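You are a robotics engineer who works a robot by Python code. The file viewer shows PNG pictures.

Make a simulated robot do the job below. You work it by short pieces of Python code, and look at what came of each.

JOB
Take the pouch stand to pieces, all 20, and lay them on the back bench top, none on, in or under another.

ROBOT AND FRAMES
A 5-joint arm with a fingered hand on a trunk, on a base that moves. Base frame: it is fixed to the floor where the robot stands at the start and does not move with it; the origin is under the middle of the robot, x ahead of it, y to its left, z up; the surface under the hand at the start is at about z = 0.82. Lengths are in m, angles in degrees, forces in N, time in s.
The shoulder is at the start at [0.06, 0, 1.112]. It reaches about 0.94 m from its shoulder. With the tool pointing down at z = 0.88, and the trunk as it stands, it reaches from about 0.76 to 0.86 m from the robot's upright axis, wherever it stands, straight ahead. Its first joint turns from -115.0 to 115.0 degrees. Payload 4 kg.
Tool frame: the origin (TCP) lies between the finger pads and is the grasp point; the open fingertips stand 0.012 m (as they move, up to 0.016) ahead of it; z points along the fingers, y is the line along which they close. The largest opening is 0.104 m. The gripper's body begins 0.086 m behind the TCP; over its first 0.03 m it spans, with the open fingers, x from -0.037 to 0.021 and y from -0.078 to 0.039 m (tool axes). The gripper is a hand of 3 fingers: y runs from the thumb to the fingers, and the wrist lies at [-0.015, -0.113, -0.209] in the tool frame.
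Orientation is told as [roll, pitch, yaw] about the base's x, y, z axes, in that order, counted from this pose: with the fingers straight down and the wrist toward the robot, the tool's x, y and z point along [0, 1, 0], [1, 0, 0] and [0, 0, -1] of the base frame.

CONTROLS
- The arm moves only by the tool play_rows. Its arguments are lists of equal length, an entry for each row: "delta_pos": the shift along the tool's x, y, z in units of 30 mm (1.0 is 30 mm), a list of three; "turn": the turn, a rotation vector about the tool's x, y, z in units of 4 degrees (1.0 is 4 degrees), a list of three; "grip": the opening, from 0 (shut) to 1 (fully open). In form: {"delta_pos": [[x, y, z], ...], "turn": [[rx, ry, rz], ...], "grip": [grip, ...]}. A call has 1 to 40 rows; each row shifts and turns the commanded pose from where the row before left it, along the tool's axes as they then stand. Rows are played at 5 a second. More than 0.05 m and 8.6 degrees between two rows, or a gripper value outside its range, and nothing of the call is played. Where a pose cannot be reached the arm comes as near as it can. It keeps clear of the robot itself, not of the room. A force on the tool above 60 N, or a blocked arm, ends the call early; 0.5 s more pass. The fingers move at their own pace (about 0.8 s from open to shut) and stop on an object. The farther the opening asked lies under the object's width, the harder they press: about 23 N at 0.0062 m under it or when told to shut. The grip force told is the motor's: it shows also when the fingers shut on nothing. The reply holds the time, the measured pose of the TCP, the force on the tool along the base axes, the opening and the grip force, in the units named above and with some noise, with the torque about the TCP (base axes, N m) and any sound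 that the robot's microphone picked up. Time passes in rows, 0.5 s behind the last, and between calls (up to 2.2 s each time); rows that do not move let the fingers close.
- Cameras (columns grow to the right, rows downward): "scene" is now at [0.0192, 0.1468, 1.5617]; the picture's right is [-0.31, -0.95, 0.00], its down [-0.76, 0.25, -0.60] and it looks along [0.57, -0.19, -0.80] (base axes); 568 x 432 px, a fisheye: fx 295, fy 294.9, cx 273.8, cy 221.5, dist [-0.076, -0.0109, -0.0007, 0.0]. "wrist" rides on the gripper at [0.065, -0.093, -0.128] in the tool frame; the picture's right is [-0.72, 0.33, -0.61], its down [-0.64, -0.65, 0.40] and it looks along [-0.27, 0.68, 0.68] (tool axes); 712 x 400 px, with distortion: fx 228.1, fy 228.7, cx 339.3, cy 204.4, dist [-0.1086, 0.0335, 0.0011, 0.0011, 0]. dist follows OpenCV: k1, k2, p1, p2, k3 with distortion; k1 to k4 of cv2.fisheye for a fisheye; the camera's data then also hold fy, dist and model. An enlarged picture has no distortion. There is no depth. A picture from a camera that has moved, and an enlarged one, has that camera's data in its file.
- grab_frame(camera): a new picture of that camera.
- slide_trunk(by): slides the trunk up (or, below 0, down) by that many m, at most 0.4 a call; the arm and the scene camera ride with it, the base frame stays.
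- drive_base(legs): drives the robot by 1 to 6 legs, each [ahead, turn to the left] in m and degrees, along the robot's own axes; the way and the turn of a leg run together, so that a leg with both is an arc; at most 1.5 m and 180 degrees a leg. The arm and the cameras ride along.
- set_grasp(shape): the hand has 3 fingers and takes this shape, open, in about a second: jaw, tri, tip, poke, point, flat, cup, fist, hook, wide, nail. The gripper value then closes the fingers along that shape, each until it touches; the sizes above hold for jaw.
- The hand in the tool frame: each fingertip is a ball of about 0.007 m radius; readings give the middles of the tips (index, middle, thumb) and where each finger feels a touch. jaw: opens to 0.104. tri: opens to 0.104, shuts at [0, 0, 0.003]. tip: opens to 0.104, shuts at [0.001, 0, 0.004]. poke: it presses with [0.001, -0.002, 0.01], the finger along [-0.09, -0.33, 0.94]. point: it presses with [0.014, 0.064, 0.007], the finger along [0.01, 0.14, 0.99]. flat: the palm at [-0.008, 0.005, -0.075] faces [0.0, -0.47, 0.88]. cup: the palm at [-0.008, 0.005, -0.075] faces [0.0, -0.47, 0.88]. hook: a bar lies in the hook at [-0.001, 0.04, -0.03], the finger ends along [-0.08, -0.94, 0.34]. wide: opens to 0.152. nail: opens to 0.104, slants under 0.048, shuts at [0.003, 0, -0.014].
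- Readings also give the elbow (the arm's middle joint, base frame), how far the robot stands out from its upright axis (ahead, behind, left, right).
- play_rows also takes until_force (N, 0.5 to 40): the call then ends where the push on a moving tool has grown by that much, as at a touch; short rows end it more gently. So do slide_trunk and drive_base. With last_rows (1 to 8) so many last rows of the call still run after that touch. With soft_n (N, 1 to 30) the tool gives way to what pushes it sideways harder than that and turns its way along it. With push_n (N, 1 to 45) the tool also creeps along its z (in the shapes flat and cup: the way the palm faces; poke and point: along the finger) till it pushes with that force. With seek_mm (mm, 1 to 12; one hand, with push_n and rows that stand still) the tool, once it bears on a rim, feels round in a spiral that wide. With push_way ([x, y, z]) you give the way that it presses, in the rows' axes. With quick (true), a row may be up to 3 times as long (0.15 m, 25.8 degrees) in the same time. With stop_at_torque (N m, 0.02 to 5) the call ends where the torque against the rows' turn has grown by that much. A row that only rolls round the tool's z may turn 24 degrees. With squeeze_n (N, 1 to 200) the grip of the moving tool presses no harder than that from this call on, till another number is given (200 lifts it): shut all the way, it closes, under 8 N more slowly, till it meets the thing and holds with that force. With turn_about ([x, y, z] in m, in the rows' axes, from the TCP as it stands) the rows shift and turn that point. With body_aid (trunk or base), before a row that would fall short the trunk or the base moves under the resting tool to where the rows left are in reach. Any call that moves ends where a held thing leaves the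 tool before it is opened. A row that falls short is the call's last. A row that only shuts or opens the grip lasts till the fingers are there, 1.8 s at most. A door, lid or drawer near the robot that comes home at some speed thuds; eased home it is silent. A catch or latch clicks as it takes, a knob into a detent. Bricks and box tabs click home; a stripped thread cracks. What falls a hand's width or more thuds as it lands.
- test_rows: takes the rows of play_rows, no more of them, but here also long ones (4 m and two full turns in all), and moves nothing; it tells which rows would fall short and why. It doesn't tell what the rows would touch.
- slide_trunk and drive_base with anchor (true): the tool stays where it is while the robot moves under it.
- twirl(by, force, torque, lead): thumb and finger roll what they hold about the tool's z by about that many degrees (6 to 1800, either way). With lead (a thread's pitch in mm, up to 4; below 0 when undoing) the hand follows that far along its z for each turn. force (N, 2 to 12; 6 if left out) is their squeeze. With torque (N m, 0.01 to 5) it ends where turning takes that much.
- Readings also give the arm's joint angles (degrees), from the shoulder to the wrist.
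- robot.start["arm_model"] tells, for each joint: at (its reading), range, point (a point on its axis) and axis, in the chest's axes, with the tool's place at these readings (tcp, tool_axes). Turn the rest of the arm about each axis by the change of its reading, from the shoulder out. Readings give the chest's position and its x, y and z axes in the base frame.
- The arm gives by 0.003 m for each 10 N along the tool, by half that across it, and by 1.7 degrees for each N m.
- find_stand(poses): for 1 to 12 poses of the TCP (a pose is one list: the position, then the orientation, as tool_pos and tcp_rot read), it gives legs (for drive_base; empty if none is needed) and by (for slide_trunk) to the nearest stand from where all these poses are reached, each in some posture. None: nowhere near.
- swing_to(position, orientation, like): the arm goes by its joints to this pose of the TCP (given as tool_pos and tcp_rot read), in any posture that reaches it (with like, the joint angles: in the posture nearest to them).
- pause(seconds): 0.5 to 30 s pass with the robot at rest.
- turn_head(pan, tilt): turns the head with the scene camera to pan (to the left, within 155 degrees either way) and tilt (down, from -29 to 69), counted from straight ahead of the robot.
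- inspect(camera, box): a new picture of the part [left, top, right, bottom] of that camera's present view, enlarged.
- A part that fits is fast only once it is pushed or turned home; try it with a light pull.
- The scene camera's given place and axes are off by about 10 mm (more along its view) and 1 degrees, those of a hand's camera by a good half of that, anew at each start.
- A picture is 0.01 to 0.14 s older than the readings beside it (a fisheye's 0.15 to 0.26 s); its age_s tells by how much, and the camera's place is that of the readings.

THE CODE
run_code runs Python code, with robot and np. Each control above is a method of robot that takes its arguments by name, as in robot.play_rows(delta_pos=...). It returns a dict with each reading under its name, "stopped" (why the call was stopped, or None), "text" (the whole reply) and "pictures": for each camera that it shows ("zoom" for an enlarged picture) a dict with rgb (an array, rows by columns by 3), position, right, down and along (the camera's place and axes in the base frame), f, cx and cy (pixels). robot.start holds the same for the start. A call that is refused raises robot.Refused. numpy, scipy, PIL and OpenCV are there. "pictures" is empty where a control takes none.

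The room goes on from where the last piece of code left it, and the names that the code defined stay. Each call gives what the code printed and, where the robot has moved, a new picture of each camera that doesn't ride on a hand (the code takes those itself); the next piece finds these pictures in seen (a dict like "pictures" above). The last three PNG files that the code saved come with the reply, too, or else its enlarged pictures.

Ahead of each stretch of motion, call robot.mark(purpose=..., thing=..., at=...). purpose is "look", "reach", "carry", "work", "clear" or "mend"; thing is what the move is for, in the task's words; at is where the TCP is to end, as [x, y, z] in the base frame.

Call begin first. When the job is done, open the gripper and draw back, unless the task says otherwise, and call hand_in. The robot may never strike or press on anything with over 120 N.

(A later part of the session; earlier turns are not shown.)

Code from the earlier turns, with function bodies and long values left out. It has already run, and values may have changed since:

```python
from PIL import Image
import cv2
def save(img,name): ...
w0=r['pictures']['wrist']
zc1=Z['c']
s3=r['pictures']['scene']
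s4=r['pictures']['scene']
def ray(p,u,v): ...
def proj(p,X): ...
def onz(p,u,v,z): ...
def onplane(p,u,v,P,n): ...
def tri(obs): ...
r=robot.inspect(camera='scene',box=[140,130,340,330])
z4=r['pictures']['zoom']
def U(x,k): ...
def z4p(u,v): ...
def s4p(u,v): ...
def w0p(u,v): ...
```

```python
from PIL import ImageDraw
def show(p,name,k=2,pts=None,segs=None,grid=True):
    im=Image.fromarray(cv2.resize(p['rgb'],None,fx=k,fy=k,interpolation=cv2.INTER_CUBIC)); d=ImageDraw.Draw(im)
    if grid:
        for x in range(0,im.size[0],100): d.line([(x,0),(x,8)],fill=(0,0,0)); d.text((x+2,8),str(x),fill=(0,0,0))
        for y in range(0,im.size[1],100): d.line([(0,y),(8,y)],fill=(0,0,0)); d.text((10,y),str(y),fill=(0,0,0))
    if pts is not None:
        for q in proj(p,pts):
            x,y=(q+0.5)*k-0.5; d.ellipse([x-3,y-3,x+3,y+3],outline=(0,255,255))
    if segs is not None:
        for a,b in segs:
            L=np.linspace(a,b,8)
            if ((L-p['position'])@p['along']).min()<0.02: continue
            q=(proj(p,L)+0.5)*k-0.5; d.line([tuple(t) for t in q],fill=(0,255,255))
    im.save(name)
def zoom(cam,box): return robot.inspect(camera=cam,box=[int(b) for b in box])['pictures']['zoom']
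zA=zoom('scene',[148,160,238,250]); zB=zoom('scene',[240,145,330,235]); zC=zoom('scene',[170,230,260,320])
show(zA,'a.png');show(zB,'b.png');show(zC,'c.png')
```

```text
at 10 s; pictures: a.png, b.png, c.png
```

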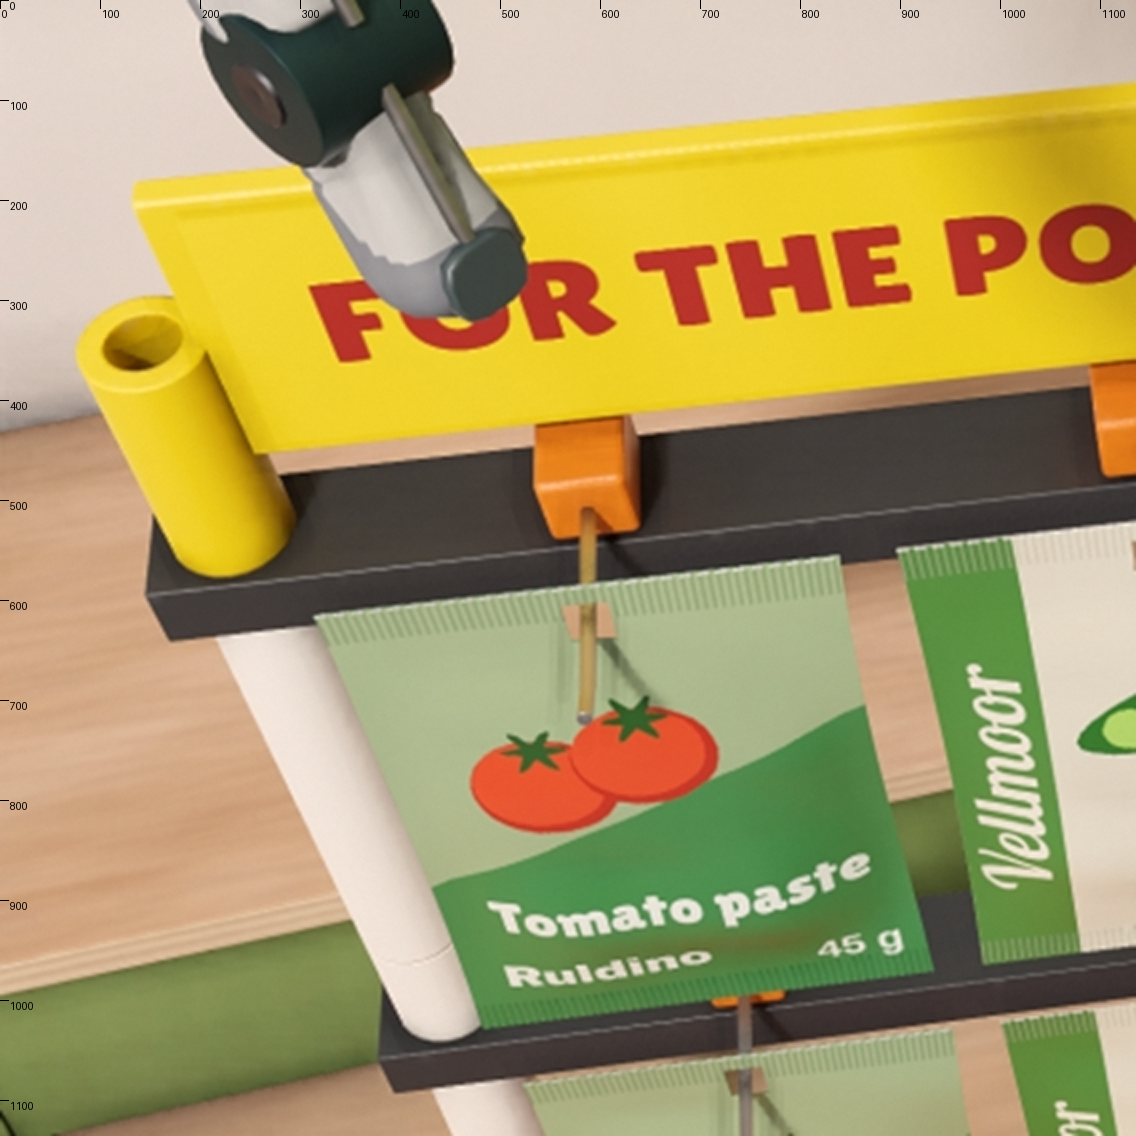

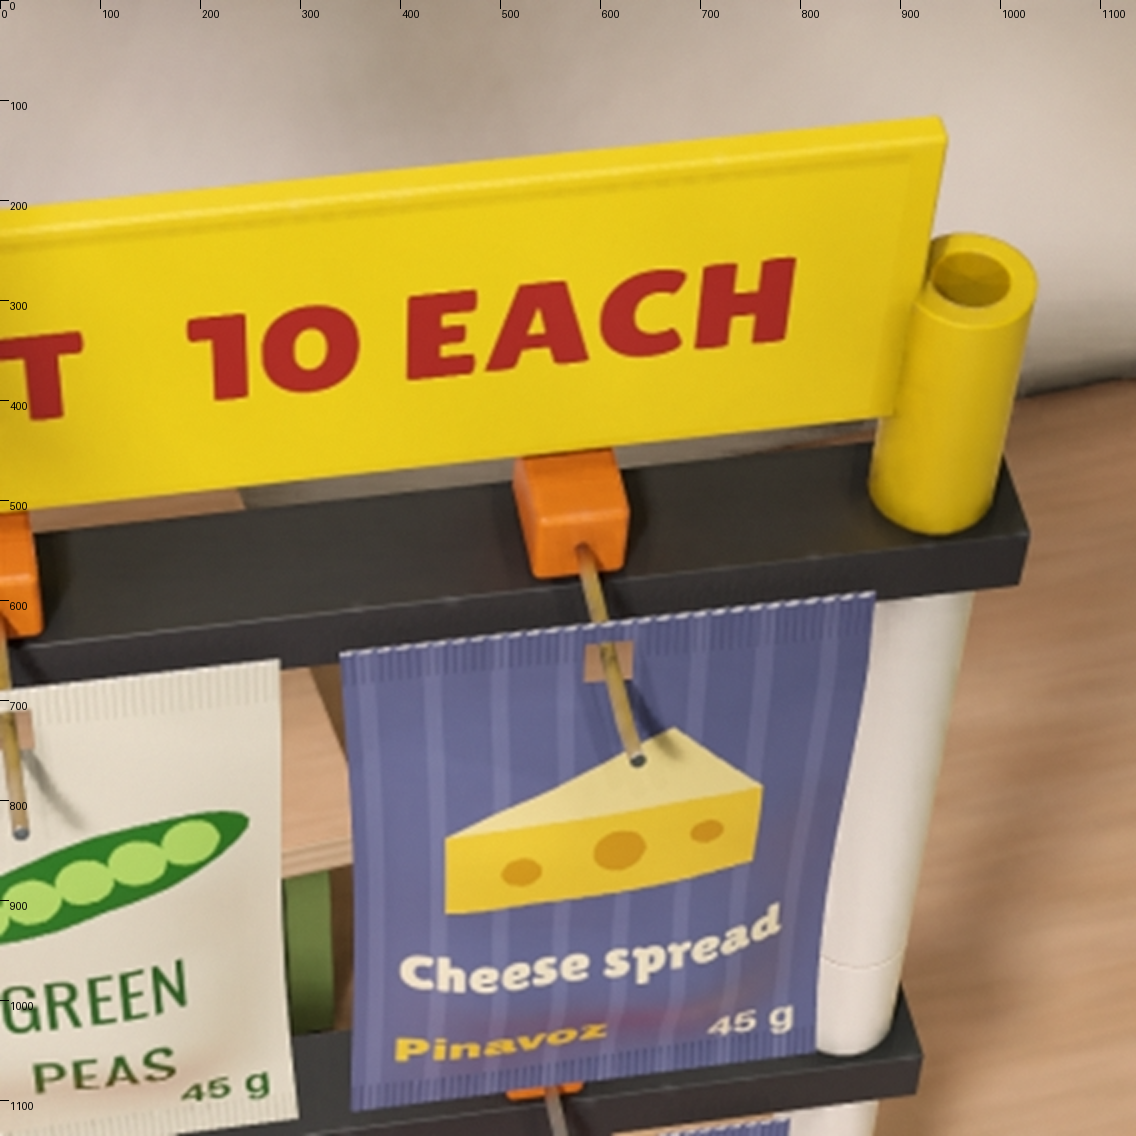

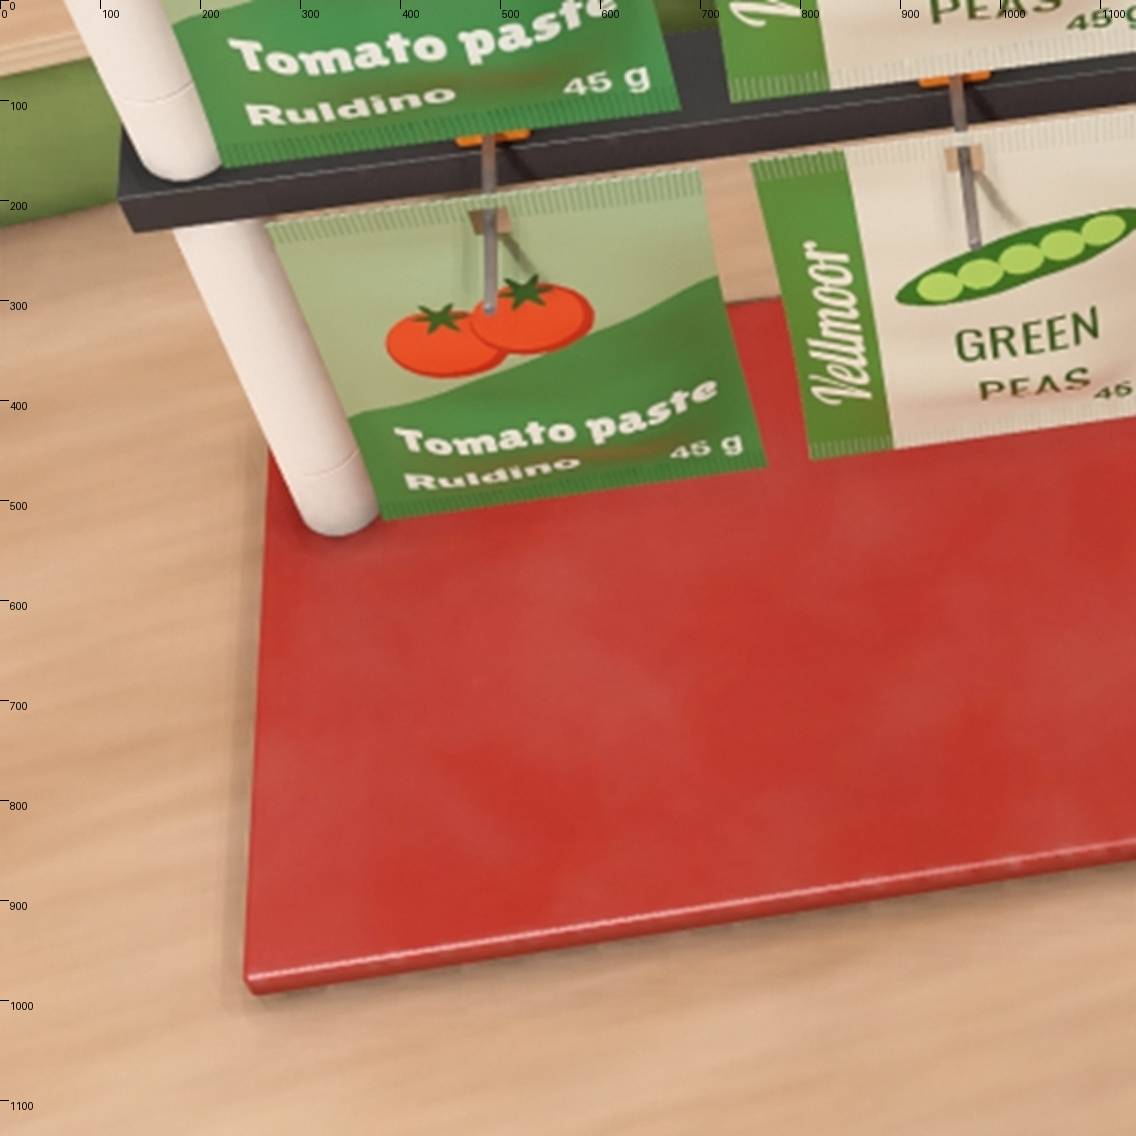

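```python
wA=zoom('wrist',[240,200,370,330]); wB=zoom('wrist',[270,290,400,400]); wC=zoom('wrist',[200,230,330,360])
show(wA,'a.png',k=1.6);show(wB,'b.png',k=1.6);show(wC,'c.png',k=1.6); print(wA['rgb'].shape)
```

```text
(398, 712, 3)
at 10 s; pictures: a.png, b.png, c.png
```

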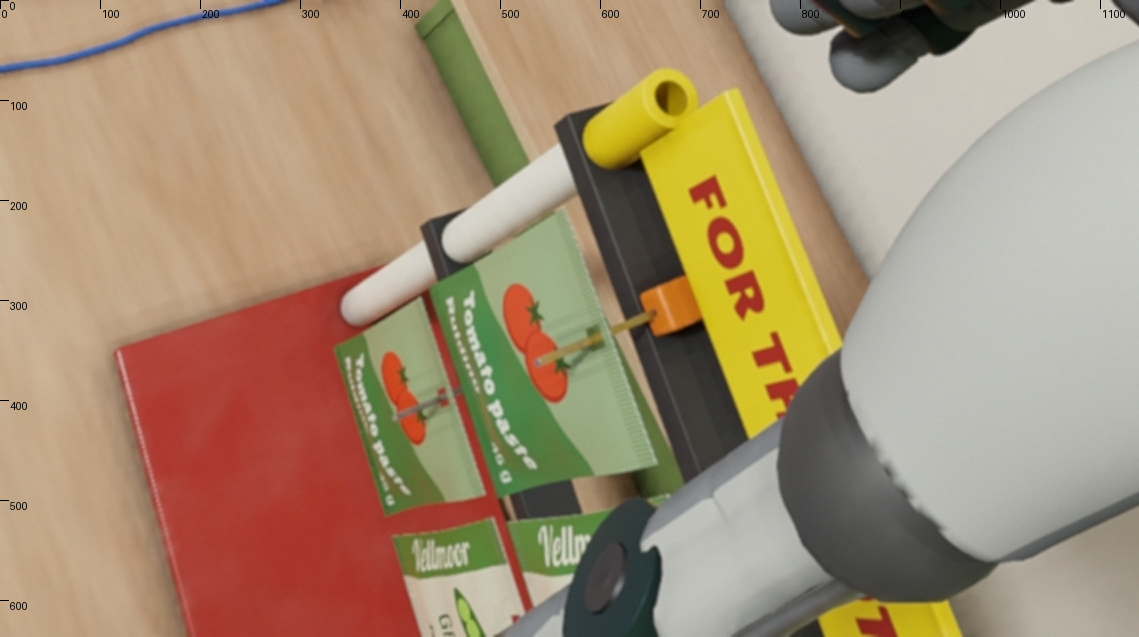

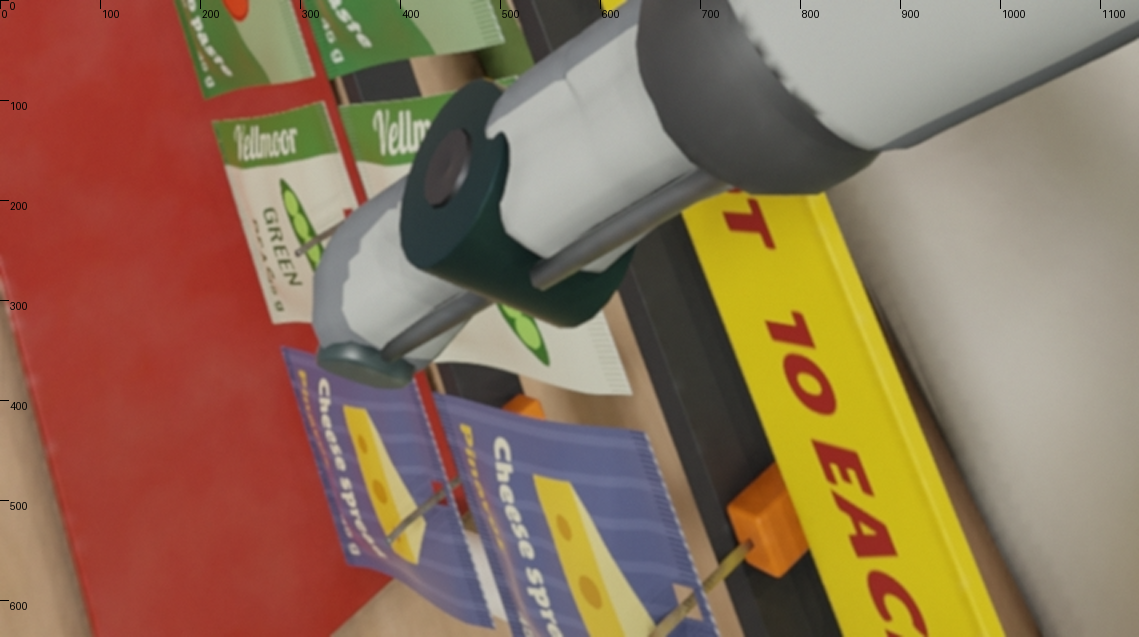

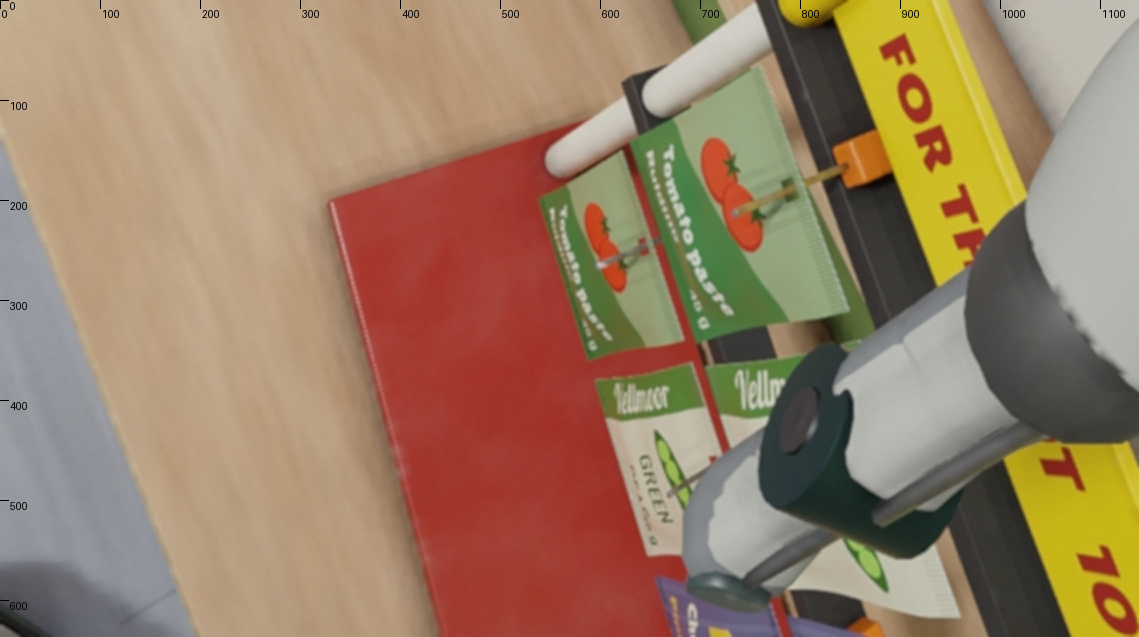

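```python
from scipy.optimize import least_squares
from scipy.spatial.transform import Rotation as Rot
def corr(p,e):
    q=dict(p); R=np.stack([p['right'],p['down'],p['along']],1)
    u,_,vt=np.linalg.svd(R); R=u@vt
    q['position']=np.array(p['position'])+R@e[:3]; R2=R@Rot.from_rotvec(e[3:]).as_matrix()
    q['right'],q['down'],q['along']=R2.T; return q
P0=dict(X0=.52,Y0=.13,yaw=-.04,zb=.83,tb=.008,Lr=.185,dr=.016,tr=.012,zr1=.98,zr2=1.13,zs=1.19,Lp=.17,zh=1.22,zhb=1.16,Lh=.16,th=.003,Sh=.11,hw=.008,bf=.012,bh=.016,rz=.008,tf=.07,tz=.012,pf=.035,pt=.02,pb=-.1,pw=.048,Lb=.19,fb=.12)
def SP(m,f,l,z):
    c,s=np.cos(m['yaw']),np.sin(m['yaw']); return np.array([m['X0']+c*f-s*l,m['Y0']+s*f+c*l,z])
def feat(m,n):
    t=n.split('.'); k=t[0]; sg={'L':1,'R':-1,'M':0}
    if k=='sl': return SP(m,0,sg[t[1]]*m['Lp'],m['zs'])
    if k=='hd': return SP(m,-m['th'] if t[2]!='r' else m['th'],sg[t[1]]*m['Lh'],m['zhb'] if t[2]=='b' else m['zh'])
    if k=='ra': return SP(m,-m['dr'],sg[t[2]]*m['Lr'],m['zr'+t[1]]-(m['tr'] if t[3]=='b' else 0))
    if k=='ba': return SP(m,-m['fb'],sg[t[1]]*m['Lb'],m['zb']-(m['tb'] if t[2]=='b' else 0))
    z=m['zr'+t[1]]; l=sg[t[2]]*m['Sh']
    if k=='hk': return SP(m,-m['bf'],l+sg[t[3][1]]*m['hw'],z+(m['bh'] if t[3][0]=='T' else 0))
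    if k=='root': return SP(m,-m['bf'],l,z+m['rz'])
    if k=='tip': return SP(m,-m['tf'],l,z+m['tz'])
    if k=='po': return SP(m,-m['pf'],l+sg[t[3][1]]*m['pw'],z+(m['pt'] if t[3][0]=='T' else m['pb']))
OBS=[]
def add(p,cam,k,d,sig=2):
    for n,(u,v) in d.items(): OBS.append((p,cam,n,U(u,k),U(v,k),sig/k))
add(zA,0,2,{'sl.L':(142,343),'hd.L.t':(133,203),'hd.L.r':(135,183),'hd.L.b':(256,453),'ra.2.L.t':(146,595),'ra.2.L.b':(169,641),'ra.1.L.t':(378,1057),'ra.1.L.b':(394,1093),'hk.2.L.TL':(535,487),'hk.2.L.TR':(627,478),'hk.2.L.BL':(553,540),'hk.2.L.BR':(641,530),'root.2.L':(587,513),'tip.2.L':(585,718),'po.2.L.TL':(314,617),'po.2.L.TR':(839,555),'po.2.L.BL':(483,1029),'po.2.L.BR':(934,970),'po.1.L.TL':(523,1084),'po.1.L.TR':(953,1028)},3)
add(zB,0,2,{'sl.R':(972,279),'hd.R.t':(947,138),'hd.R.b':(893,416),'ra.2.R.t':(1030,532),'ra.2.R.b':(1020,584),'ra.1.R.t':(924,1053),'ra.1.R.b':(917,1093),'hk.2.R.TL':(529,520),'hk.2.R.TR':(630,510),'hk.2.R.BL':(535,579),'hk.2.R.BR':(624,569),'root.2.R':(583,549),'tip.2.R':(638,761),'po.2.R.TL':(340,653),'po.2.R.TR':(875,593),'po.2.R.BL':(352,1111),'po.2.R.BR':(817,1051),'tip.2.M':(21,832),'po.2.M.TR':(280,659),'po.2.M.BR':(299,1117)},3)
add(zC,0,2,{'ba.L.t':(245,977),'ba.L.b':(255,996),'ra.1.L.t':(117,198),'ra.1.L.b':(134,234),'po.1.L.TL':(264,225),'po.1.L.TR':(700,168),'po.1.L.BL':(384,521),'po.1.L.BR':(768,467),'tip.1.L':(489,311),'tip.1.M':(976,247)},3)
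add(z4,0,2,{'ba.R.t':(1006,875),'po.1.R.BL':(749,729),'po.1.R.BR':(906,708),'tip.1.R':(844,633)},2)
add(zc1,0,1,{'ba.R.t':(248,495),'sl.R':(273,214),'sl.L':(22,117),'ra.2.R.t':(275,252),'ra.1.R.t':(240,314)},2)
add(wA,1,1.6,{'sl.L':(671,97),'hd.L.t':(727,91),'hd.L.b':(641,152),'ra.2.L.t':(567,116),'ra.2.L.b':(555,126),'ra.1.L.t':(427,221),'ra.1.L.b':(421,227),'ba.L.t':(118,350),'root.2.L':(652,316),'tip.2.L':(538,362),'tip.1.L':(397,416),'po.2.L.TL':(563,209),'po.2.L.TR':(658,464),'po.2.L.BL':(430,288),'po.2.L.BR':(499,498),'po.1.L.TL':(421,297),'po.1.L.TR':(486,496),'po.1.L.BL':(334,348),'po.1.L.BR':(386,516)},2)
add(wB,1,1.6,{'po.2.R.TL':(645,432),'po.2.R.BL':(434,392),'po.2.M.TR':(632,394),'po.1.R.BL':(282,347),'po.1.R.BR':(348,563),'tip.1.R':(389,540),'root.2.R':(748,545),'po.1.M.BL':(213,121),'po.1.M.TL':(325,101),'po.1.M.BR':(273,323),'tip.1.M':(298,252)},2)
keys=list(P0)
FIX=[]  # (pic,cam,X,u,v,sig)
PRI=[]
def resid(x):
    m=dict(zip(keys,x)); e=x[len(keys):].reshape(2,6); r=[]; cc={}
    for p,cam,n,u,v,s in OBS:
        if id(p) not in cc: cc[id(p)]=corr(p,e[cam])
        r+=list((proj(cc[id(p)],feat(m,n))[0]-[u,v])/s)
    for p,cam,X,u,v,s in FIX: r+=list((proj(corr(p,e[cam]),X)[0]-[u,v])/s)
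    for f in PRI: r.append(f(m))
    r+=list(e[0]/[.006,.006,.01,.01,.01,.01])+list(e[1]/[.0035,.0035,.006,.006,.006,.006])
    return np.array(r)
def fit():
    global M,E,SOL
    SOL=least_squares(resid,np.r_[[P0[k] for k in keys],np.zeros(12)],loss='soft_l1',x_scale=0.01)
    M=dict(zip(keys,SOL.x)); E=SOL.x[len(keys):].reshape(2,6)
    sd=np.sqrt(np.diag(np.linalg.inv(SOL.jac.T@SOL.jac)))
    print(' '.join(f'{k}={v:.4f}({s*1000:.1f})' for k,v,s in zip(keys,SOL.x,sd))); print(E, sd[len(keys):]); 
    r=resid(SOL.x); print('rms',np.sqrt((r**2).mean()),[(OBS[i//2][2],round(r[i],1)) for i in range(2*len(OBS)) if abs(r[i])>2.5])
fit()
```

```text
X0=0.4551(9.9) Y0=0.1189(7.4) yaw=-0.0715(7.2) zb=0.8708(19.7) tb=0.0099(1.9) Lr=0.1677(4.5) dr=0.0119(2.1) tr=0.0119(0.7) zr1=1.0107(15.6) zr2=1.1483(12.0) zs=1.1930(11.0) Lp=0.1563(4.2) zh=1.2230(10.2) zhb=1.1682(11.6) Lh=0.1473(4.0) th=0.0023(0.4) Sh=0.0942(2.5) hw=0.0075(0.3) bf=0.0098(2.2) bh=0.0129(0.6) rz=0.0054(0.6) tf=0.0506(2.6) tz=-0.0004(1.1) pf=0.0311(2.3) pt=0.0105(0.9) pb=-0.1068(3.0) pw=0.0423(1.1) Lb=0.1718(4.7) fb=0.1160(4.0)
[[ 0.0042 -0.0017  0.0221 -0.0458  0.0183  0.017 ]
 [-0.0021  0.0065  0.0011 -0.0348 -0.0414  0.0244]] [0.0057 0.0042 0.0039 0.0046 0.0056 0.0052 0.0037 0.0049 0.0061 0.0045
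 0.0035 0.0057]
rms 1.375010516756382 [('hd.L.b', np.float64(-3.7)), ('po.2.L.BL', np.float64(2.9)), ('hd.R.b', np.float64(3.5)), ('ra.1.R.t', np.float64(2.5)), ('ra.1.R.b', np.float64(2.5)), ('hk.2.R.TL', np.float64(2.8)), ('po.2.L.BL', np.float64(2.6)), ('po.2.R.BL', np.float64(-4.5))]
at 10 s; pictures: none, as the robot has not moved
```

```python
R0=np.array([[0,1,0],[1,0,0],[0,0,-1.]]).T
def rpy2R(rpy): return Rot.from_euler('xyz',rpy,degrees=True).as_matrix()@R0
def R2rpy(R): return Rot.from_matrix(R@R0.T).as_euler('xyz',degrees=True)
st=robot.start; Rt=rpy2R(st['tcp_rot']); print(Rt.T, st['arm_model']['tool_axes'])
tips=np.array(st['tool_pos'])+np.array(st['fingertips'])@Rt.T
print((proj(zA,tips)+.5)*2,(proj(z4,tips)+.5)*2,(proj(wB,tips)+.5)*1.6,(proj(wA,tips)+.5)*1.6,proj(zc1,tips))
P0.update(lx=0.,ly=0.); keys=list(P0)
def SP(m,f,l,z):
    f=f+m['lx']*(z-m['zb']); l=l+m['ly']*(z-m['zb'])
    c,s=np.cos(m['yaw']),np.sin(m['yaw']); return np.array([m['X0']+c*f-s*l,m['Y0']+s*f+c*l,z])
fit()
```

```text
[[-0.5692  0.8221  0.007 ]
 [ 0.8221  0.5693 -0.0035]
 [-0.0068  0.0038 -1.    ]] [[-0.5696, 0.8219, 0.0083], [0.8219, 0.5696, -0.0036], [-0.0077, 0.0048, -1.0]]
[[ -23.8859  -64.6351]
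 [  95.9476 -110.3031]
 [ 558.4744  324.3143]] [[ 87.2098 144.0399]
 [140.2195 123.8382]
 [344.8233 316.0959]] [[ 649.2258 -469.3033]
 [ 709.6321 -411.3518]
 [ 380.2119  227.3582]] [[788.9137   0.2687]
 [843.6828  52.8121]
 [545.0043 631.9173]] [[ 28.9015  82.3989]
 [ 38.9822  81.5714]
 [ 77.2245 152.9105]]
X0=0.5031(11.3) Y0=0.1230(4.6) yaw=-0.0451(4.4) zb=0.8421(17.5) tb=0.0107(2.2) Lr=0.1769(4.0) dr=0.0112(2.3) tr=0.0127(0.7) zr1=0.9994(13.4) zr2=1.1471(10.2) zs=1.1965(9.4) Lp=0.1637(3.8) zh=1.2283(8.7) zhb=1.1702(9.9) Lh=0.1542(3.6) th=0.0024(0.5) Sh=0.0992(2.2) hw=0.0079(0.3) bf=0.0088(2.3) bh=0.0137(0.6) rz=0.0056(0.6) tf=0.0528(2.6) tz=-0.0012(1.1) pf=0.0321(2.4) pt=0.0109(0.9) pb=-0.1148(2.8) pw=0.0446(1.0) Lb=0.1826(4.3) fb=0.1220(3.8) lx=-0.0583(6.0) ly=0.0008(2.2)
[[ 0.0082  0.0024  0.0153 -0.0041 -0.0009  0.0015]
 [-0.0004  0.0003 -0.0006  0.0023 -0.0072 -0.003 ]] [0.004  0.0033 0.0032 0.0047 0.0037 0.003  0.0032 0.0026 0.0058 0.0044
 0.0046 0.0039]
rms 1.0127491539557494 [('hd.L.b', np.float64(-3.3)), ('po.2.L.BL', np.float64(3.2)), ('hd.R.b', np.float64(2.8)), ('hk.2.R.TL', np.float64(3.0)), ('po.2.R.BR', np.float64(-3.3)), ('po.2.R.BL', np.float64(-4.6)), ('po.1.M.TL', np.float64(-2.8))]
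at 10 s; pictures: none, as the robot has not moved
```

```python
AM=robot.start['arm_model']; JI=[0,1,3,5,6]
Q0=np.array(AM['at'])[JI]; JP=np.array(AM['point'])[JI]; JA=np.array(AM['axis'])[JI]; JA/=np.linalg.norm(JA,axis=1)[:,None]
QR=np.array(AM['range'])[JI]
_u,_s,_v=np.linalg.svd(np.array(AM['tool_axes']).T); TR0=_u@_v; TP0=np.array(AM['tcp'])
LAST=robot.start
def chest(): return np.array(LAST['chest position']),np.array(LAST['chest axes']).T
def FK(q,all=False):
    R=np.eye(3); t=np.zeros(3); pts=[]
    for i in range(5):
        pts.append(R@JP[i]+t)
        Ri=Rot.from_rotvec(JA[i]*np.radians(q[i]-Q0[i])).as_matrix()
        t=t+R@(JP[i]-Ri@JP[i]); R=R@Ri
    c,C=chest()
    if all: return [c+C@p for p in pts]
    return c+C@(R@TP0+t), C@R@TR0
def IK(P,b,rho,q=None):
    x=np.array([-np.degrees(np.arctan2(P[1],P[0]-.06)),30,90.]) if q is None else np.array(q[:3],float)
    f=lambda x: FK([x[0],x[1],x[2],b-x[1]-x[2],rho])[0]
    for i in range(40):
        p=f(x); e=np.array(P)-p
        if np.linalg.norm(e)<2e-6: break
        J=np.stack([(f(x+d*0.01)-p)/0.01 for d in np.eye(3)],1)
        dx=np.linalg.lstsq(J,e,rcond=None)[0]; x=x+dx*min(1,25/np.abs(dx).max()); x[2]=max(x[2],0.5)
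    q=np.array([x[0],x[1],x[2],b-x[1]-x[2],rho])
    ok=np.linalg.norm(e)<1e-4 and (q>=QR[:,0]-0.01).all() and (q<=QR[:,1]+0.01).all()
    return q,ok
def RofP(P,b,rho): return FK(IK(P,b,rho)[0])[1]
def solve_ori(P,fun,g):
    s=least_squares(lambda x: fun(RofP(P,x[0],x[1])),g,diff_step=1e-3,x_scale=10); return s.x
q=np.array(LAST['joint angles'])[JI]; print(FK(q)[0],R2rpy(FK(q)[1]))
FIX.append((zA,0,tips[2],U(440,2),U(258,2),6)); FIX.append((z4,0,tips[0],U(25,2),U(105,2),3))
FIX.append((wA,1,tips[1],U(862,1.6),U(60,1.6),6))
print((proj(corr(z4,E[0]),tips)+.5)*2)
FIX.pop(1)
fit()
def ortho(p,z,name,x0=0.2,x1=1.0,y0=-0.85,y1=0.65,s=900,polys=None):
    xs=np.arange(x1,x0,-1/s); ys=np.arange(y1,y0,-1/s); Y,X=np.meshgrid(ys,xs)
    uv=proj(p,np.stack([X.ravel(),Y.ravel(),np.full(X.size,z)],1)).astype(np.float32)
    im=Image.fromarray(cv2.remap(p['rgb'],uv[:,0].reshape(X.shape),uv[:,1].reshape(X.shape),cv2.INTER_CUBIC)); d=ImageDraw.Draw(im,'RGBA')
    for x in np.arange(np.ceil(x0*10)/10,x1,.1): d.line([(0,(x1-x)*s),(im.size[0],(x1-x)*s)],fill=(0,0,0,70)); d.text((2,(x1-x)*s),f'{x:.1f}',fill=(0,0,255))
    for y in np.arange(np.ceil(y0*10)/10,y1,.1): d.line([((y1-y)*s,0),((y1-y)*s,im.size[1])],fill=(0,0,0,70)); d.text(((y1-y)*s,2),f'{y:.1f}',fill=(0,0,255))
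    for pl in polys or []:
        pl=[((y1-p_[1])*s,(x1-p_[0])*s) for p_ in pl]; d.line(pl+[pl[0]],fill=(0,255,255,255),width=2)
    im.save(name)
ortho(corr(s4,E[0]),M['zb']-M['tb'],'o.png')
```

```text
[0.3645 0.237  1.3413] [ 0.4778  0.1994 34.7659]
[[ 30.4575 115.5672]
 [ 86.8573  95.0561]
 [291.5516 291.5878]]
X0=0.5043(8.5) Y0=0.1238(1.8) yaw=-0.0450(3.5) zb=0.8391(12.2) tb=0.0108(2.2) Lr=0.1774(2.7) dr=0.0113(2.2) tr=0.0127(0.7) zr1=0.9967(9.0) zr2=1.1448(6.8) zs=1.1943(6.3) Lp=0.1642(2.5) zh=1.2262(5.9) zhb=1.1679(6.7) Lh=0.1546(2.4) th=0.0025(0.5) Sh=0.0995(1.5) hw=0.0079(0.3) bf=0.0089(2.3) bh=0.0138(0.6) rz=0.0057(0.6) tf=0.0530(2.5) tz=-0.0011(1.1) pf=0.0322(2.3) pt=0.0110(0.9) pb=-0.1151(2.1) pw=0.0447(0.7) Lb=0.1831(3.0) fb=0.1224(3.2) lx=-0.0582(5.7) ly=0.0007(2.2)
[[ 0.0076  0.0035  0.0159 -0.0041 -0.0012  0.0014]
 [-0.0015 -0.0002  0.0008  0.0024 -0.0072 -0.0031]] [0.0021 0.002  0.0029 0.0041 0.003  0.0023 0.0016 0.0014 0.0049 0.0039
 0.0043 0.0033]
rms 1.0034952757754914 [('hd.L.b', np.float64(-3.3)), ('po.2.L.BL', np.float64(3.1)), ('hd.R.b', np.float64(2.8)), ('hk.2.R.TL', np.float64(3.0)), ('po.2.R.BR', np.float64(-3.2)), ('po.2.R.BL', np.float64(-4.6)), ('po.1.M.TL', np.float64(-2.8))]
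at 10 s; pictures: o.png
```

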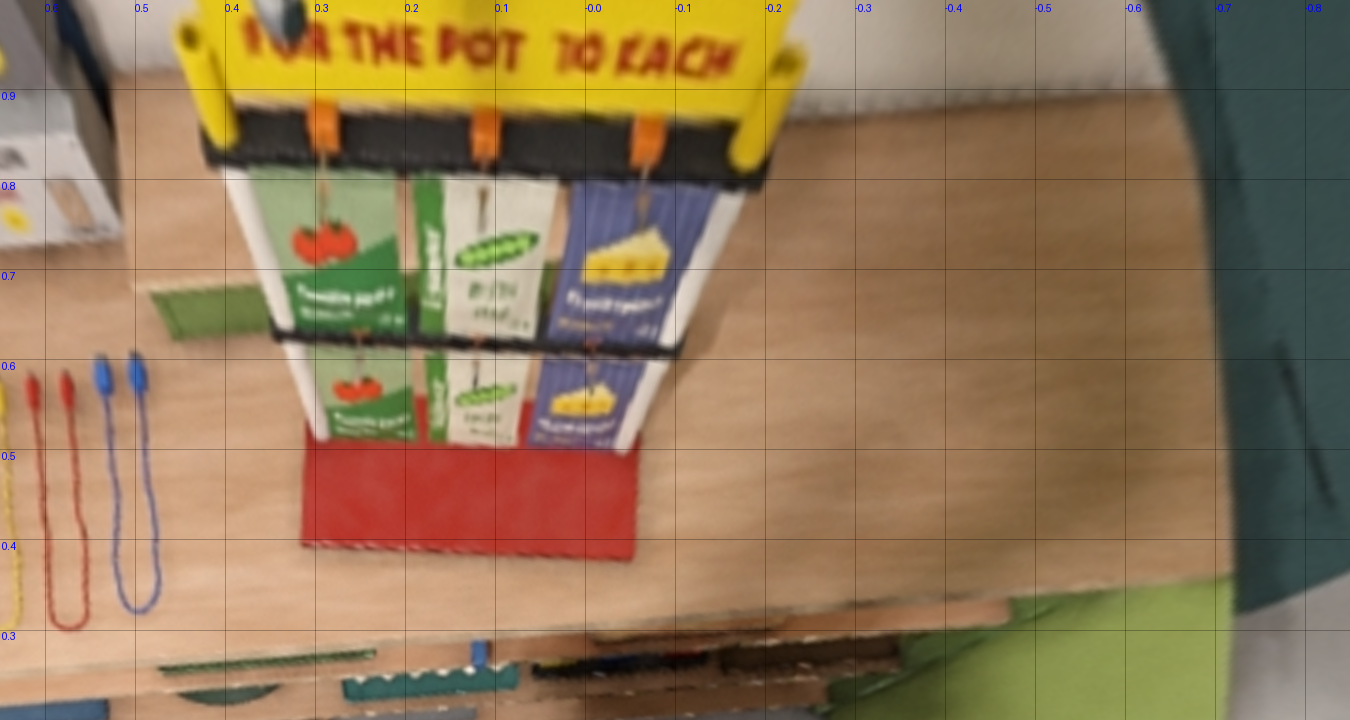

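```python
def upd(r):
    global LAST
    LAST=r; return r
def cur():
    q=np.array(LAST['joint angles'])[JI]
    return np.array(LAST['tool_pos']),q[1]+q[2]+q[3],q[4]
def curR(): return rpy2R(LAST['tcp_rot'])
GRIP=1.0
def W(P,b=None,rho=None,g=None,r=0.0,v=None): return dict(P=np.array(P,float),b=b,rho=rho,g=g,r=r,v=v)
def plan(wps,v=0.04,w=7.5,acc=0.35,start=None):
    P,b,rho=cur() if start is None else start
    S=[np.r_[P,b,rho,GRIP,v if wps[0]['v'] is None else wps[0]['v']]]
    for k in wps:
        p=S[-1]; S.append(np.r_[k['P'],p[3] if k['b'] is None else k['b'],p[4] if k['rho'] is None else k['rho'],p[5] if k['g'] is None else k['g'],v if k['v'] is None else k['v']])
    D=[S[0].copy()]; D[0][6]=S[1][6]
    def lin(a,c,vv):
        for t in np.linspace(0,1,25)[1:]:
            x=a+(c-a)*t; x[6]=vv; D.append(x)
    for i in range(1,len(S)):
        rr=wps[i-1]['r']
        if i<len(S)-1 and rr>0:
            l1=np.linalg.norm(S[i][:3]-S[i-1][:3]); l2=np.linalg.norm(S[i+1][:3]-S[i][:3])
            a=S[i]+(S[i-1]-S[i])*min(.5,rr/max(l1,1e-6)); c=S[i]+(S[i+1]-S[i])*min(.5,rr/max(l2,1e-6))
            lin(D[-1].copy(),a,S[i][6])
            for t in np.linspace(0,1,20)[1:]:
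                x=(1-t)**2*a+2*t*(1-t)*S[i]+t*t*c; x[6]=S[i][6]*(1-t)+S[i+1][6]*t; D.append(x)
        else: lin(D[-1].copy(),S[i],S[i][6])
    D=np.array(D); q=None; Rs=[]; bad=[]; Q=[]
    for d in D:
        q,ok=IK(d[:3],d[3],d[4],q); Rs.append(FK(q)[1]); Q.append(q)
        if not ok: bad.append((d[:5].round(3),q.round(1)))
    if bad: raise Exception(f'unreachable {len(bad)}: {bad[0]} {bad[-1]}')
    dp=np.linalg.norm(np.diff(D[:,:3],axis=0),axis=1); da=np.array([np.degrees(Rot.from_matrix(Rs[i].T@Rs[i+1]).magnitude()) for i in range(len(D)-1)])
    ds=np.maximum(np.maximum(dp/v,da/w),np.abs(np.diff(D[:,5]))/0.25)+1e-7
    lim=np.minimum(1,ds/np.maximum(dp/D[1:,6],1e-9))
    sp=np.r_[0.15,np.minimum(lim[:-1],lim[1:]),0.12]
    for i in range(1,len(sp)): sp[i]=min(sp[i],np.sqrt(sp[i-1]**2+2*acc*ds[i-1]))
    for i in range(len(sp)-2,-1,-1): sp[i]=min(sp[i],np.sqrt(sp[i+1]**2+2*acc*ds[i]))
    T=np.r_[0,np.cumsum(ds/(.5*(sp[1:]+sp[:-1])))]; n=max(1,int(np.ceil(T[-1])))
    ts=np.linspace(0,T[-1],n+1); X=np.stack([np.interp(ts,T,D[:,j]) for j in range(6)],1)
    q=None; Rs=[]; Q=[]
    for d in X:
        q,ok=IK(d[:3],d[3],d[4],q); Rs.append(FK(q)[1]); Q.append(q)
    rows=dict(delta_pos=[],turn=[],grip=[])
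    for i in range(n):
        rows['delta_pos'].append((Rs[i].T@(X[i+1,:3]-X[i,:3])/0.03).tolist())
        rows['turn'].append((np.degrees(Rot.from_matrix(Rs[i].T@Rs[i+1]).as_rotvec())/4).tolist())
        rows['grip'].append(float(np.clip(X[i+1,5],0,1)))
    return rows,X,np.array(Q),Rs
def brief(r):
    ex=[l for l in r['text'].split('\n') if l.split(':')[0] not in ('time_s','tool_pos','tcp_rot','ft_force','torque','width','gripper_force','shape','fingertips','joint angles','elbow','trunk travel left (down, up)','robot x, y, heading','stands out','chest position','chest axes','head pan, tilt')]
    print('t',r['time_s'],'P',r['tool_pos'],'b,rho',np.round(cur()[1:],1),'F',r['ft_force'],'T',r['torque'],'w',r['width'],'gf',r['gripper_force'],'tips',r['fingertips'],'stop',r['stopped'],ex)
def play(rows,**kw):
    global GRIP
    n=len(rows['grip']); k=int(np.ceil(n/40)); m=int(np.ceil(n/k))
    for i in range(0,n,m):
        r=upd(robot.play_rows(**{a:b[i:i+m] for a,b in rows.items()},**kw)); GRIP=rows['grip'][min(n,i+m)-1]
        if r['stopped']: break
    brief(r); return r
def move(wps,v=0.04,w=7.5,**kw): return play(plan(wps,v,w)[0],**kw)
def test(wps,v=0.04,w=7.5):
    rows,X,Q,Rs=plan(wps,v,w); print(len(X)-1,'rows; q range',Q.min(0).round(),Q.max(0).round())
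    print(robot.test_rows(**{a:b[:40] for a,b in rows.items()})['text'])
def grip(g,n=1,**kw): return play(dict(delta_pos=[[0,0,0]]*n,turn=[[0,0,0]]*n,grip=[g]*n),**kw)
upd(r if 'tool_pos' in r else robot.start)
yaw=M['yaw']; FW=np.array([np.cos(yaw),np.sin(yaw),0]); LF=np.array([-np.sin(yaw),np.cos(yaw),0]); UP=np.array([0,0,1.])
def unit(v): return np.array(v)/np.linalg.norm(v)
def oriY(P,n,g=(143,0)): return solve_ori(P,lambda R:R[:,1]-unit(n),g)
Hc=SP(M,0,0,M['zh']); nH=unit(FW+0.058*UP); print(Hc)
bH,rH=oriY(Hc-0.018*UP,nH); print(bH,rH,RofP(Hc,bH,rH))
test([W(Hc+0.045*UP,bH,rH,0.55)])
```

```text
[0.4818 0.125  1.2262]
137.89883733337692 19.61860282333286 [[ 0.0308  0.9973  0.0665]
 [ 0.9739 -0.045   0.2227]
 [ 0.2251  0.0579 -0.9726]]
Traceback (most recent call last):
  File "code16", line 71, in <module>
    test([W(Hc+0.045*UP,bH,rH,0.55)])
    ~~~~^^^^^^^^^^^^^^^^^^^^^^^^^^^^^
  File "code16", line 62, in test
    rows,X,Q,Rs=plan(wps,v,w); print(len(X)-1,'rows; q range',Q.min(0).round(),Q.max(0).round())
                ~~~~^^^^^^^^^
  File "code16", line 32, in plan
    if bad: raise Exception(f'unreachable {len(bad)}: {bad[0]} {bad[-1]}')
            ^^^^^^^^^^^^^^^^^^^^^^^^^^^^^^^^^^^^^^^^^^^^^^^^^^^^^^^^^^^^^^
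Exception: unreachable 13: (array([  0.371,   0.231,   1.336, 142.979,   1.584]), array([-34.1, -18. ,  98.1,  62.9,   1.6])) (array([  0.429,   0.176,   1.302, 140.329,  10.993]), array([-22.3, -18. , 104.9,  53.5,  11. ]))
at 10 s; pictures: none, as the robot has not moved
```

```python
robot.mark(purpose='reach',thing='the header sign of the pouch stand',at=list(Hc-0.018*UP))
brief(upd(robot.slide_trunk(by=0.10,anchor=True))); print(LAST['chest position'],LAST['joint angles'])
test([W(Hc+0.045*UP,bH,rH,0.55)])
zD=zoom('scene',[150,170,330,350]); show(zD,'a.png')
```

```text
t 10.8 P [0.3663, 0.2363, 1.3384] b,rho [143.3   0.8] F [0.3, 0.1, -0.1] T [0.02, 0.01, 0.0] w 0.1036 gf 0.0 tips [[0.0054, 0.0583, 0.0027], [-0.0114, 0.0597, 0.0045], [0.0, -0.0585, 0.0019]] stop None ['out of reach, approached as far as the arm can: row 1']
[-0.0, -0.0003, 1.1171] [-35.4, -17.9, 0.0, 98.1, 0.0, 63.1, 0.8]
Traceback (most recent call last):
  File "code17", line 3, in <module>
    test([W(Hc+0.045*UP,bH,rH,0.55)])
    ~~~~^^^^^^^^^^^^^^^^^^^^^^^^^^^^^
  File "code16", line 62, in test
    rows,X,Q,Rs=plan(wps,v,w); print(len(X)-1,'rows; q range',Q.min(0).round(),Q.max(0).round())
                ~~~~^^^^^^^^^
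  File "code16", line 32, in plan
    if bad: raise Exception(f'unreachable {len(bad)}: {bad[0]} {bad[-1]}')
            ^^^^^^^^^^^^^^^^^^^^^^^^^^^^^^^^^^^^^^^^^^^^^^^^^^^^^^^^^^^^^^
Exception: unreachable 13: (array([  0.371,   0.232,   1.336, 143.075,   1.584]), array([-34.3, -18.1,  98.9,  62.2,   1.6])) (array([  0.429,   0.176,   1.302, 140.374,  10.993]), array([-22.5, -18.1, 105.7,  52.8,  11. ]))
at 11 s; pictures: scene
```

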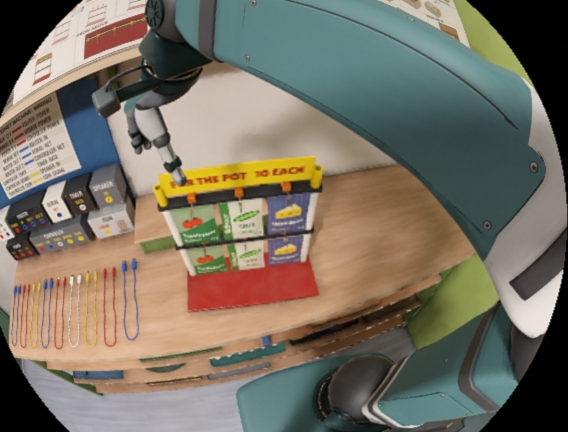

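```python
import copy
def withchest(dz,dx=0):
    L=dict(LAST); L['chest position']=list(np.array(LAST['chest position'])+[dx,0,dz]); return L
L0=LAST
poses={'hdr pre':Hc+0.045*UP,'hdr':Hc-0.018*UP,'poR out':SP(M,-0.085,-0.07,1.14),'poR up':SP(M,-0.06,-0.1,1.19),'poM out':SP(M,-0.085,0.03,1.14),'poL':SP(M,-0.085,0.1,1.14),'lowR out':SP(M,-0.085,-0.07,1.0),'lowR up':SP(M,-0.085,-0.07,1.06)}
for dz in (-0.15,-0.1,0,0.1,0.2,0.3):
    LAST=L0; LAST=withchest(dz); out=[]
    for n,P in poses.items():
        b,rho=oriY(P,FW); q,ok=IK(P,b,rho); out.append(f'{n}:{q[1]:.0f},{q[2]:.0f},{q[3]:.0f}')
    print(dz,out)
LAST=L0
```

```text
-0.15 ['hdr pre:-7,75,73', 'hdr:-11,90,62', 'poR out:-28,114,56', 'poR up:-23,102,64', 'poM out:-26,114,50', 'poL:-23,115,43', 'lowR out:-26,135,33', 'lowR up:-28,127,44']
-0.1 ['hdr pre:-10,88,64', 'hdr:-13,100,54', 'poR out:-29,123,49', 'poR up:-25,111,56', 'poM out:-26,123,42', 'poL:-23,123,35', 'lowR out:-22,141,24', 'lowR up:-27,134,35']
0 ['hdr pre:-13,107,48', 'hdr:-13,116,38', 'poR out:-27,138,32', 'poR up:-25,128,40', 'poM out:-23,137,25', 'poL:-18,136,17', 'lowR out:-10,150,2', 'lowR up:-19,146,15']
0.1 ['hdr pre:-12,121,32', 'hdr:-8,129,21', 'poR out:-17,149,11', 'poR up:-19,141,22', 'poM out:-13,147,5', 'poL:-7,145,-3', 'lowR out:12,153,-23', 'lowR up:-2,153,-8']
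0.2 ['hdr pre:-5,132,14', 'hdr:3,136,2', 'poR out:2,154,-14', 'poR up:-6,149,-0', 'poM out:7,152,-19', 'poL:12,149,-25', 'lowR out:38,149,-44', 'lowR up:22,153,-33']
0.3 ['hdr pre:8,138,-5', 'hdr:19,139,-17', 'poR out:28,153,-38', 'poR up:15,151,-24', 'poM out:31,149,-41', 'poL:35,145,-45', 'lowR out:60,139,-56', 'lowR up:47,146,-51']
at 11 s; pictures: none, as the robot has not moved
```

```python
for dx in (-0.05,-0.08,-0.11):
  for dz in (0,0.06,0.12):
    LAST=L0; LAST=withchest(dz,dx); out=[]
    for n,P in poses.items():
        b,rho=oriY(P,FW); q,ok=IK(P,b,rho); out.append(f'{n}:{q[1]:.0f},{q[2]:.0f}')
    rr=[]
    for b,rho,z in ((147,172,0.87),(143,0,0.84)):
        for r_ in np.arange(0.9,0.5,-0.01):
            q,ok=IK([0.06+dx+r_*.87,-r_*.5,z],b,rho)
            if ok and q[2]>15: rr.append(round(r_,2)); break
    print(dx,dz,out,rr)
LAST=L0
```

```text
-0.05 0 ['hdr pre:-5,99', 'hdr:-5,108', 'poR out:-17,131', 'poR up:-16,121', 'poM out:-14,129', 'poL:-10,128', 'lowR out:-1,142', 'lowR up:-10,138'] [np.float64(0.85), np.float64(0.8)]
-0.05 0.06 ['hdr pre:-5,108', 'hdr:-2,116', 'poR out:-13,137', 'poR up:-13,129', 'poM out:-9,136', 'poL:-5,133', 'lowR out:9,144', 'lowR up:-2,143'] [np.float64(0.84), np.float64(0.79)]
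-0.05 0.12 ['hdr pre:-2,115', 'hdr:2,122', 'poR out:-6,142', 'poR up:-8,135', 'poM out:-2,140', 'poL:3,137', 'lowR out:21,144', 'lowR up:9,145'] [np.float64(0.82), np.float64(0.78)]
-0.08 0 ['hdr pre:0,93', 'hdr:0,103', 'poR out:-12,126', 'poR up:-11,116', 'poM out:-9,125', 'poL:-5,123', 'lowR out:3,137', 'lowR up:-5,133'] [np.float64(0.85), np.float64(0.8)]
-0.08 0.06 ['hdr pre:0,102', 'hdr:3,110', 'poR out:-8,132', 'poR up:-8,124', 'poM out:-4,131', 'poL:-0,128', 'lowR out:13,139', 'lowR up:3,137'] [np.float64(0.84), np.float64(0.79)]
-0.08 0.12 ['hdr pre:2,110', 'hdr:6,116', 'poR out:-1,137', 'poR up:-3,130', 'poM out:3,135', 'poL:7,132', 'lowR out:24,139', 'lowR up:12,139'] [np.float64(0.82), np.float64(0.78)]
-0.11 0 ['hdr pre:5,87', 'hdr:5,97', 'poR out:-7,121', 'poR up:-6,111', 'poM out:-4,119', 'poL:-0,117', 'lowR out:7,131', 'lowR up:0,128'] [np.float64(0.85), np.float64(0.8)]
-0.11 0.06 ['hdr pre:5,97', 'hdr:7,105', 'poR out:-3,127', 'poR up:-3,119', 'poM out:1,125', 'poL:4,123', 'lowR out:16,133', 'lowR up:7,132'] [np.float64(0.84), np.float64(0.79)]
-0.11 0.12 ['hdr pre:7,104', 'hdr:11,110', 'poR out:4,132', 'poR up:1,124', 'poM out:7,129', 'poL:11,126', 'lowR out:26,133', 'lowR up:16,134'] [np.float64(0.82), np.float64(0.78)]
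at 11 s; pictures: none, as the robot has not moved
```

```python
brief(upd(robot.drive_base(legs=[[-0.06,0]]))); brief(upd(robot.slide_trunk(by=0.04)))
print(LAST['chest position'],LAST['chest axes'],LAST['robot x, y, heading'],LAST['stands out'])
s5=robot.grab_frame(camera='scene')['pictures']['scene']
names=[f'po.{k}.{a}.{c}' for k in '12' for a in 'LMR' for c in ('TL','TR','BL','BR')]+['sl.L','sl.R','hd.L.t','hd.R.t','ba.L.t','ba.R.t']+[f'tip.{k}.{a}' for k in '12' for a in 'LMR']+[f'ra.{k}.{a}.t' for k in '12' for a in 'LR']
def mpts(): return np.array([feat(M,n) for n in names])
uv=proj(s5,mpts()); c=(uv.min(0)+uv.max(0))/2; h=(uv.max(0)-uv.min(0)).max()/2+8
z5=zoom('scene',[c[0]-h,c[1]-h,c[0]+h,c[1]+h]); show(corr(z5,E[0]),'a.png',pts=mpts())
```

```text
t 12.1 P [0.3052, 0.236, 1.3419] b,rho [143.2   0.8] F [0.0, 0.4, 0.9] T [0.02, -0.03, -0.03] w 0.1036 gf 0.1 tips [[0.0054, 0.0583, 0.0027], [-0.0114, 0.0597, 0.0045], [0.0, -0.0585, 0.0019]] stop None []
t 13.1 P [0.3064, 0.2374, 1.3803] b,rho [143.3   0.8] F [-0.2, -1.1, -0.5] T [-0.01, -0.01, 0.0] w 0.1036 gf 0.1 tips [[0.0054, 0.0583, 0.0027], [-0.0114, 0.0597, 0.0045], [0.0, -0.0585, 0.0019]] stop None []
[-0.0596, 0.0006, 1.1566] [[1.0, -0.0001, -0.0001], [0.0001, 1.0, -0.0002], [0.0001, 0.0002, 1.0]] [-0.0612, -0.0031, -0.1] [0.441, 0.286, 0.326, 0.326]
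at 13 s; pictures: scene, a.png
```

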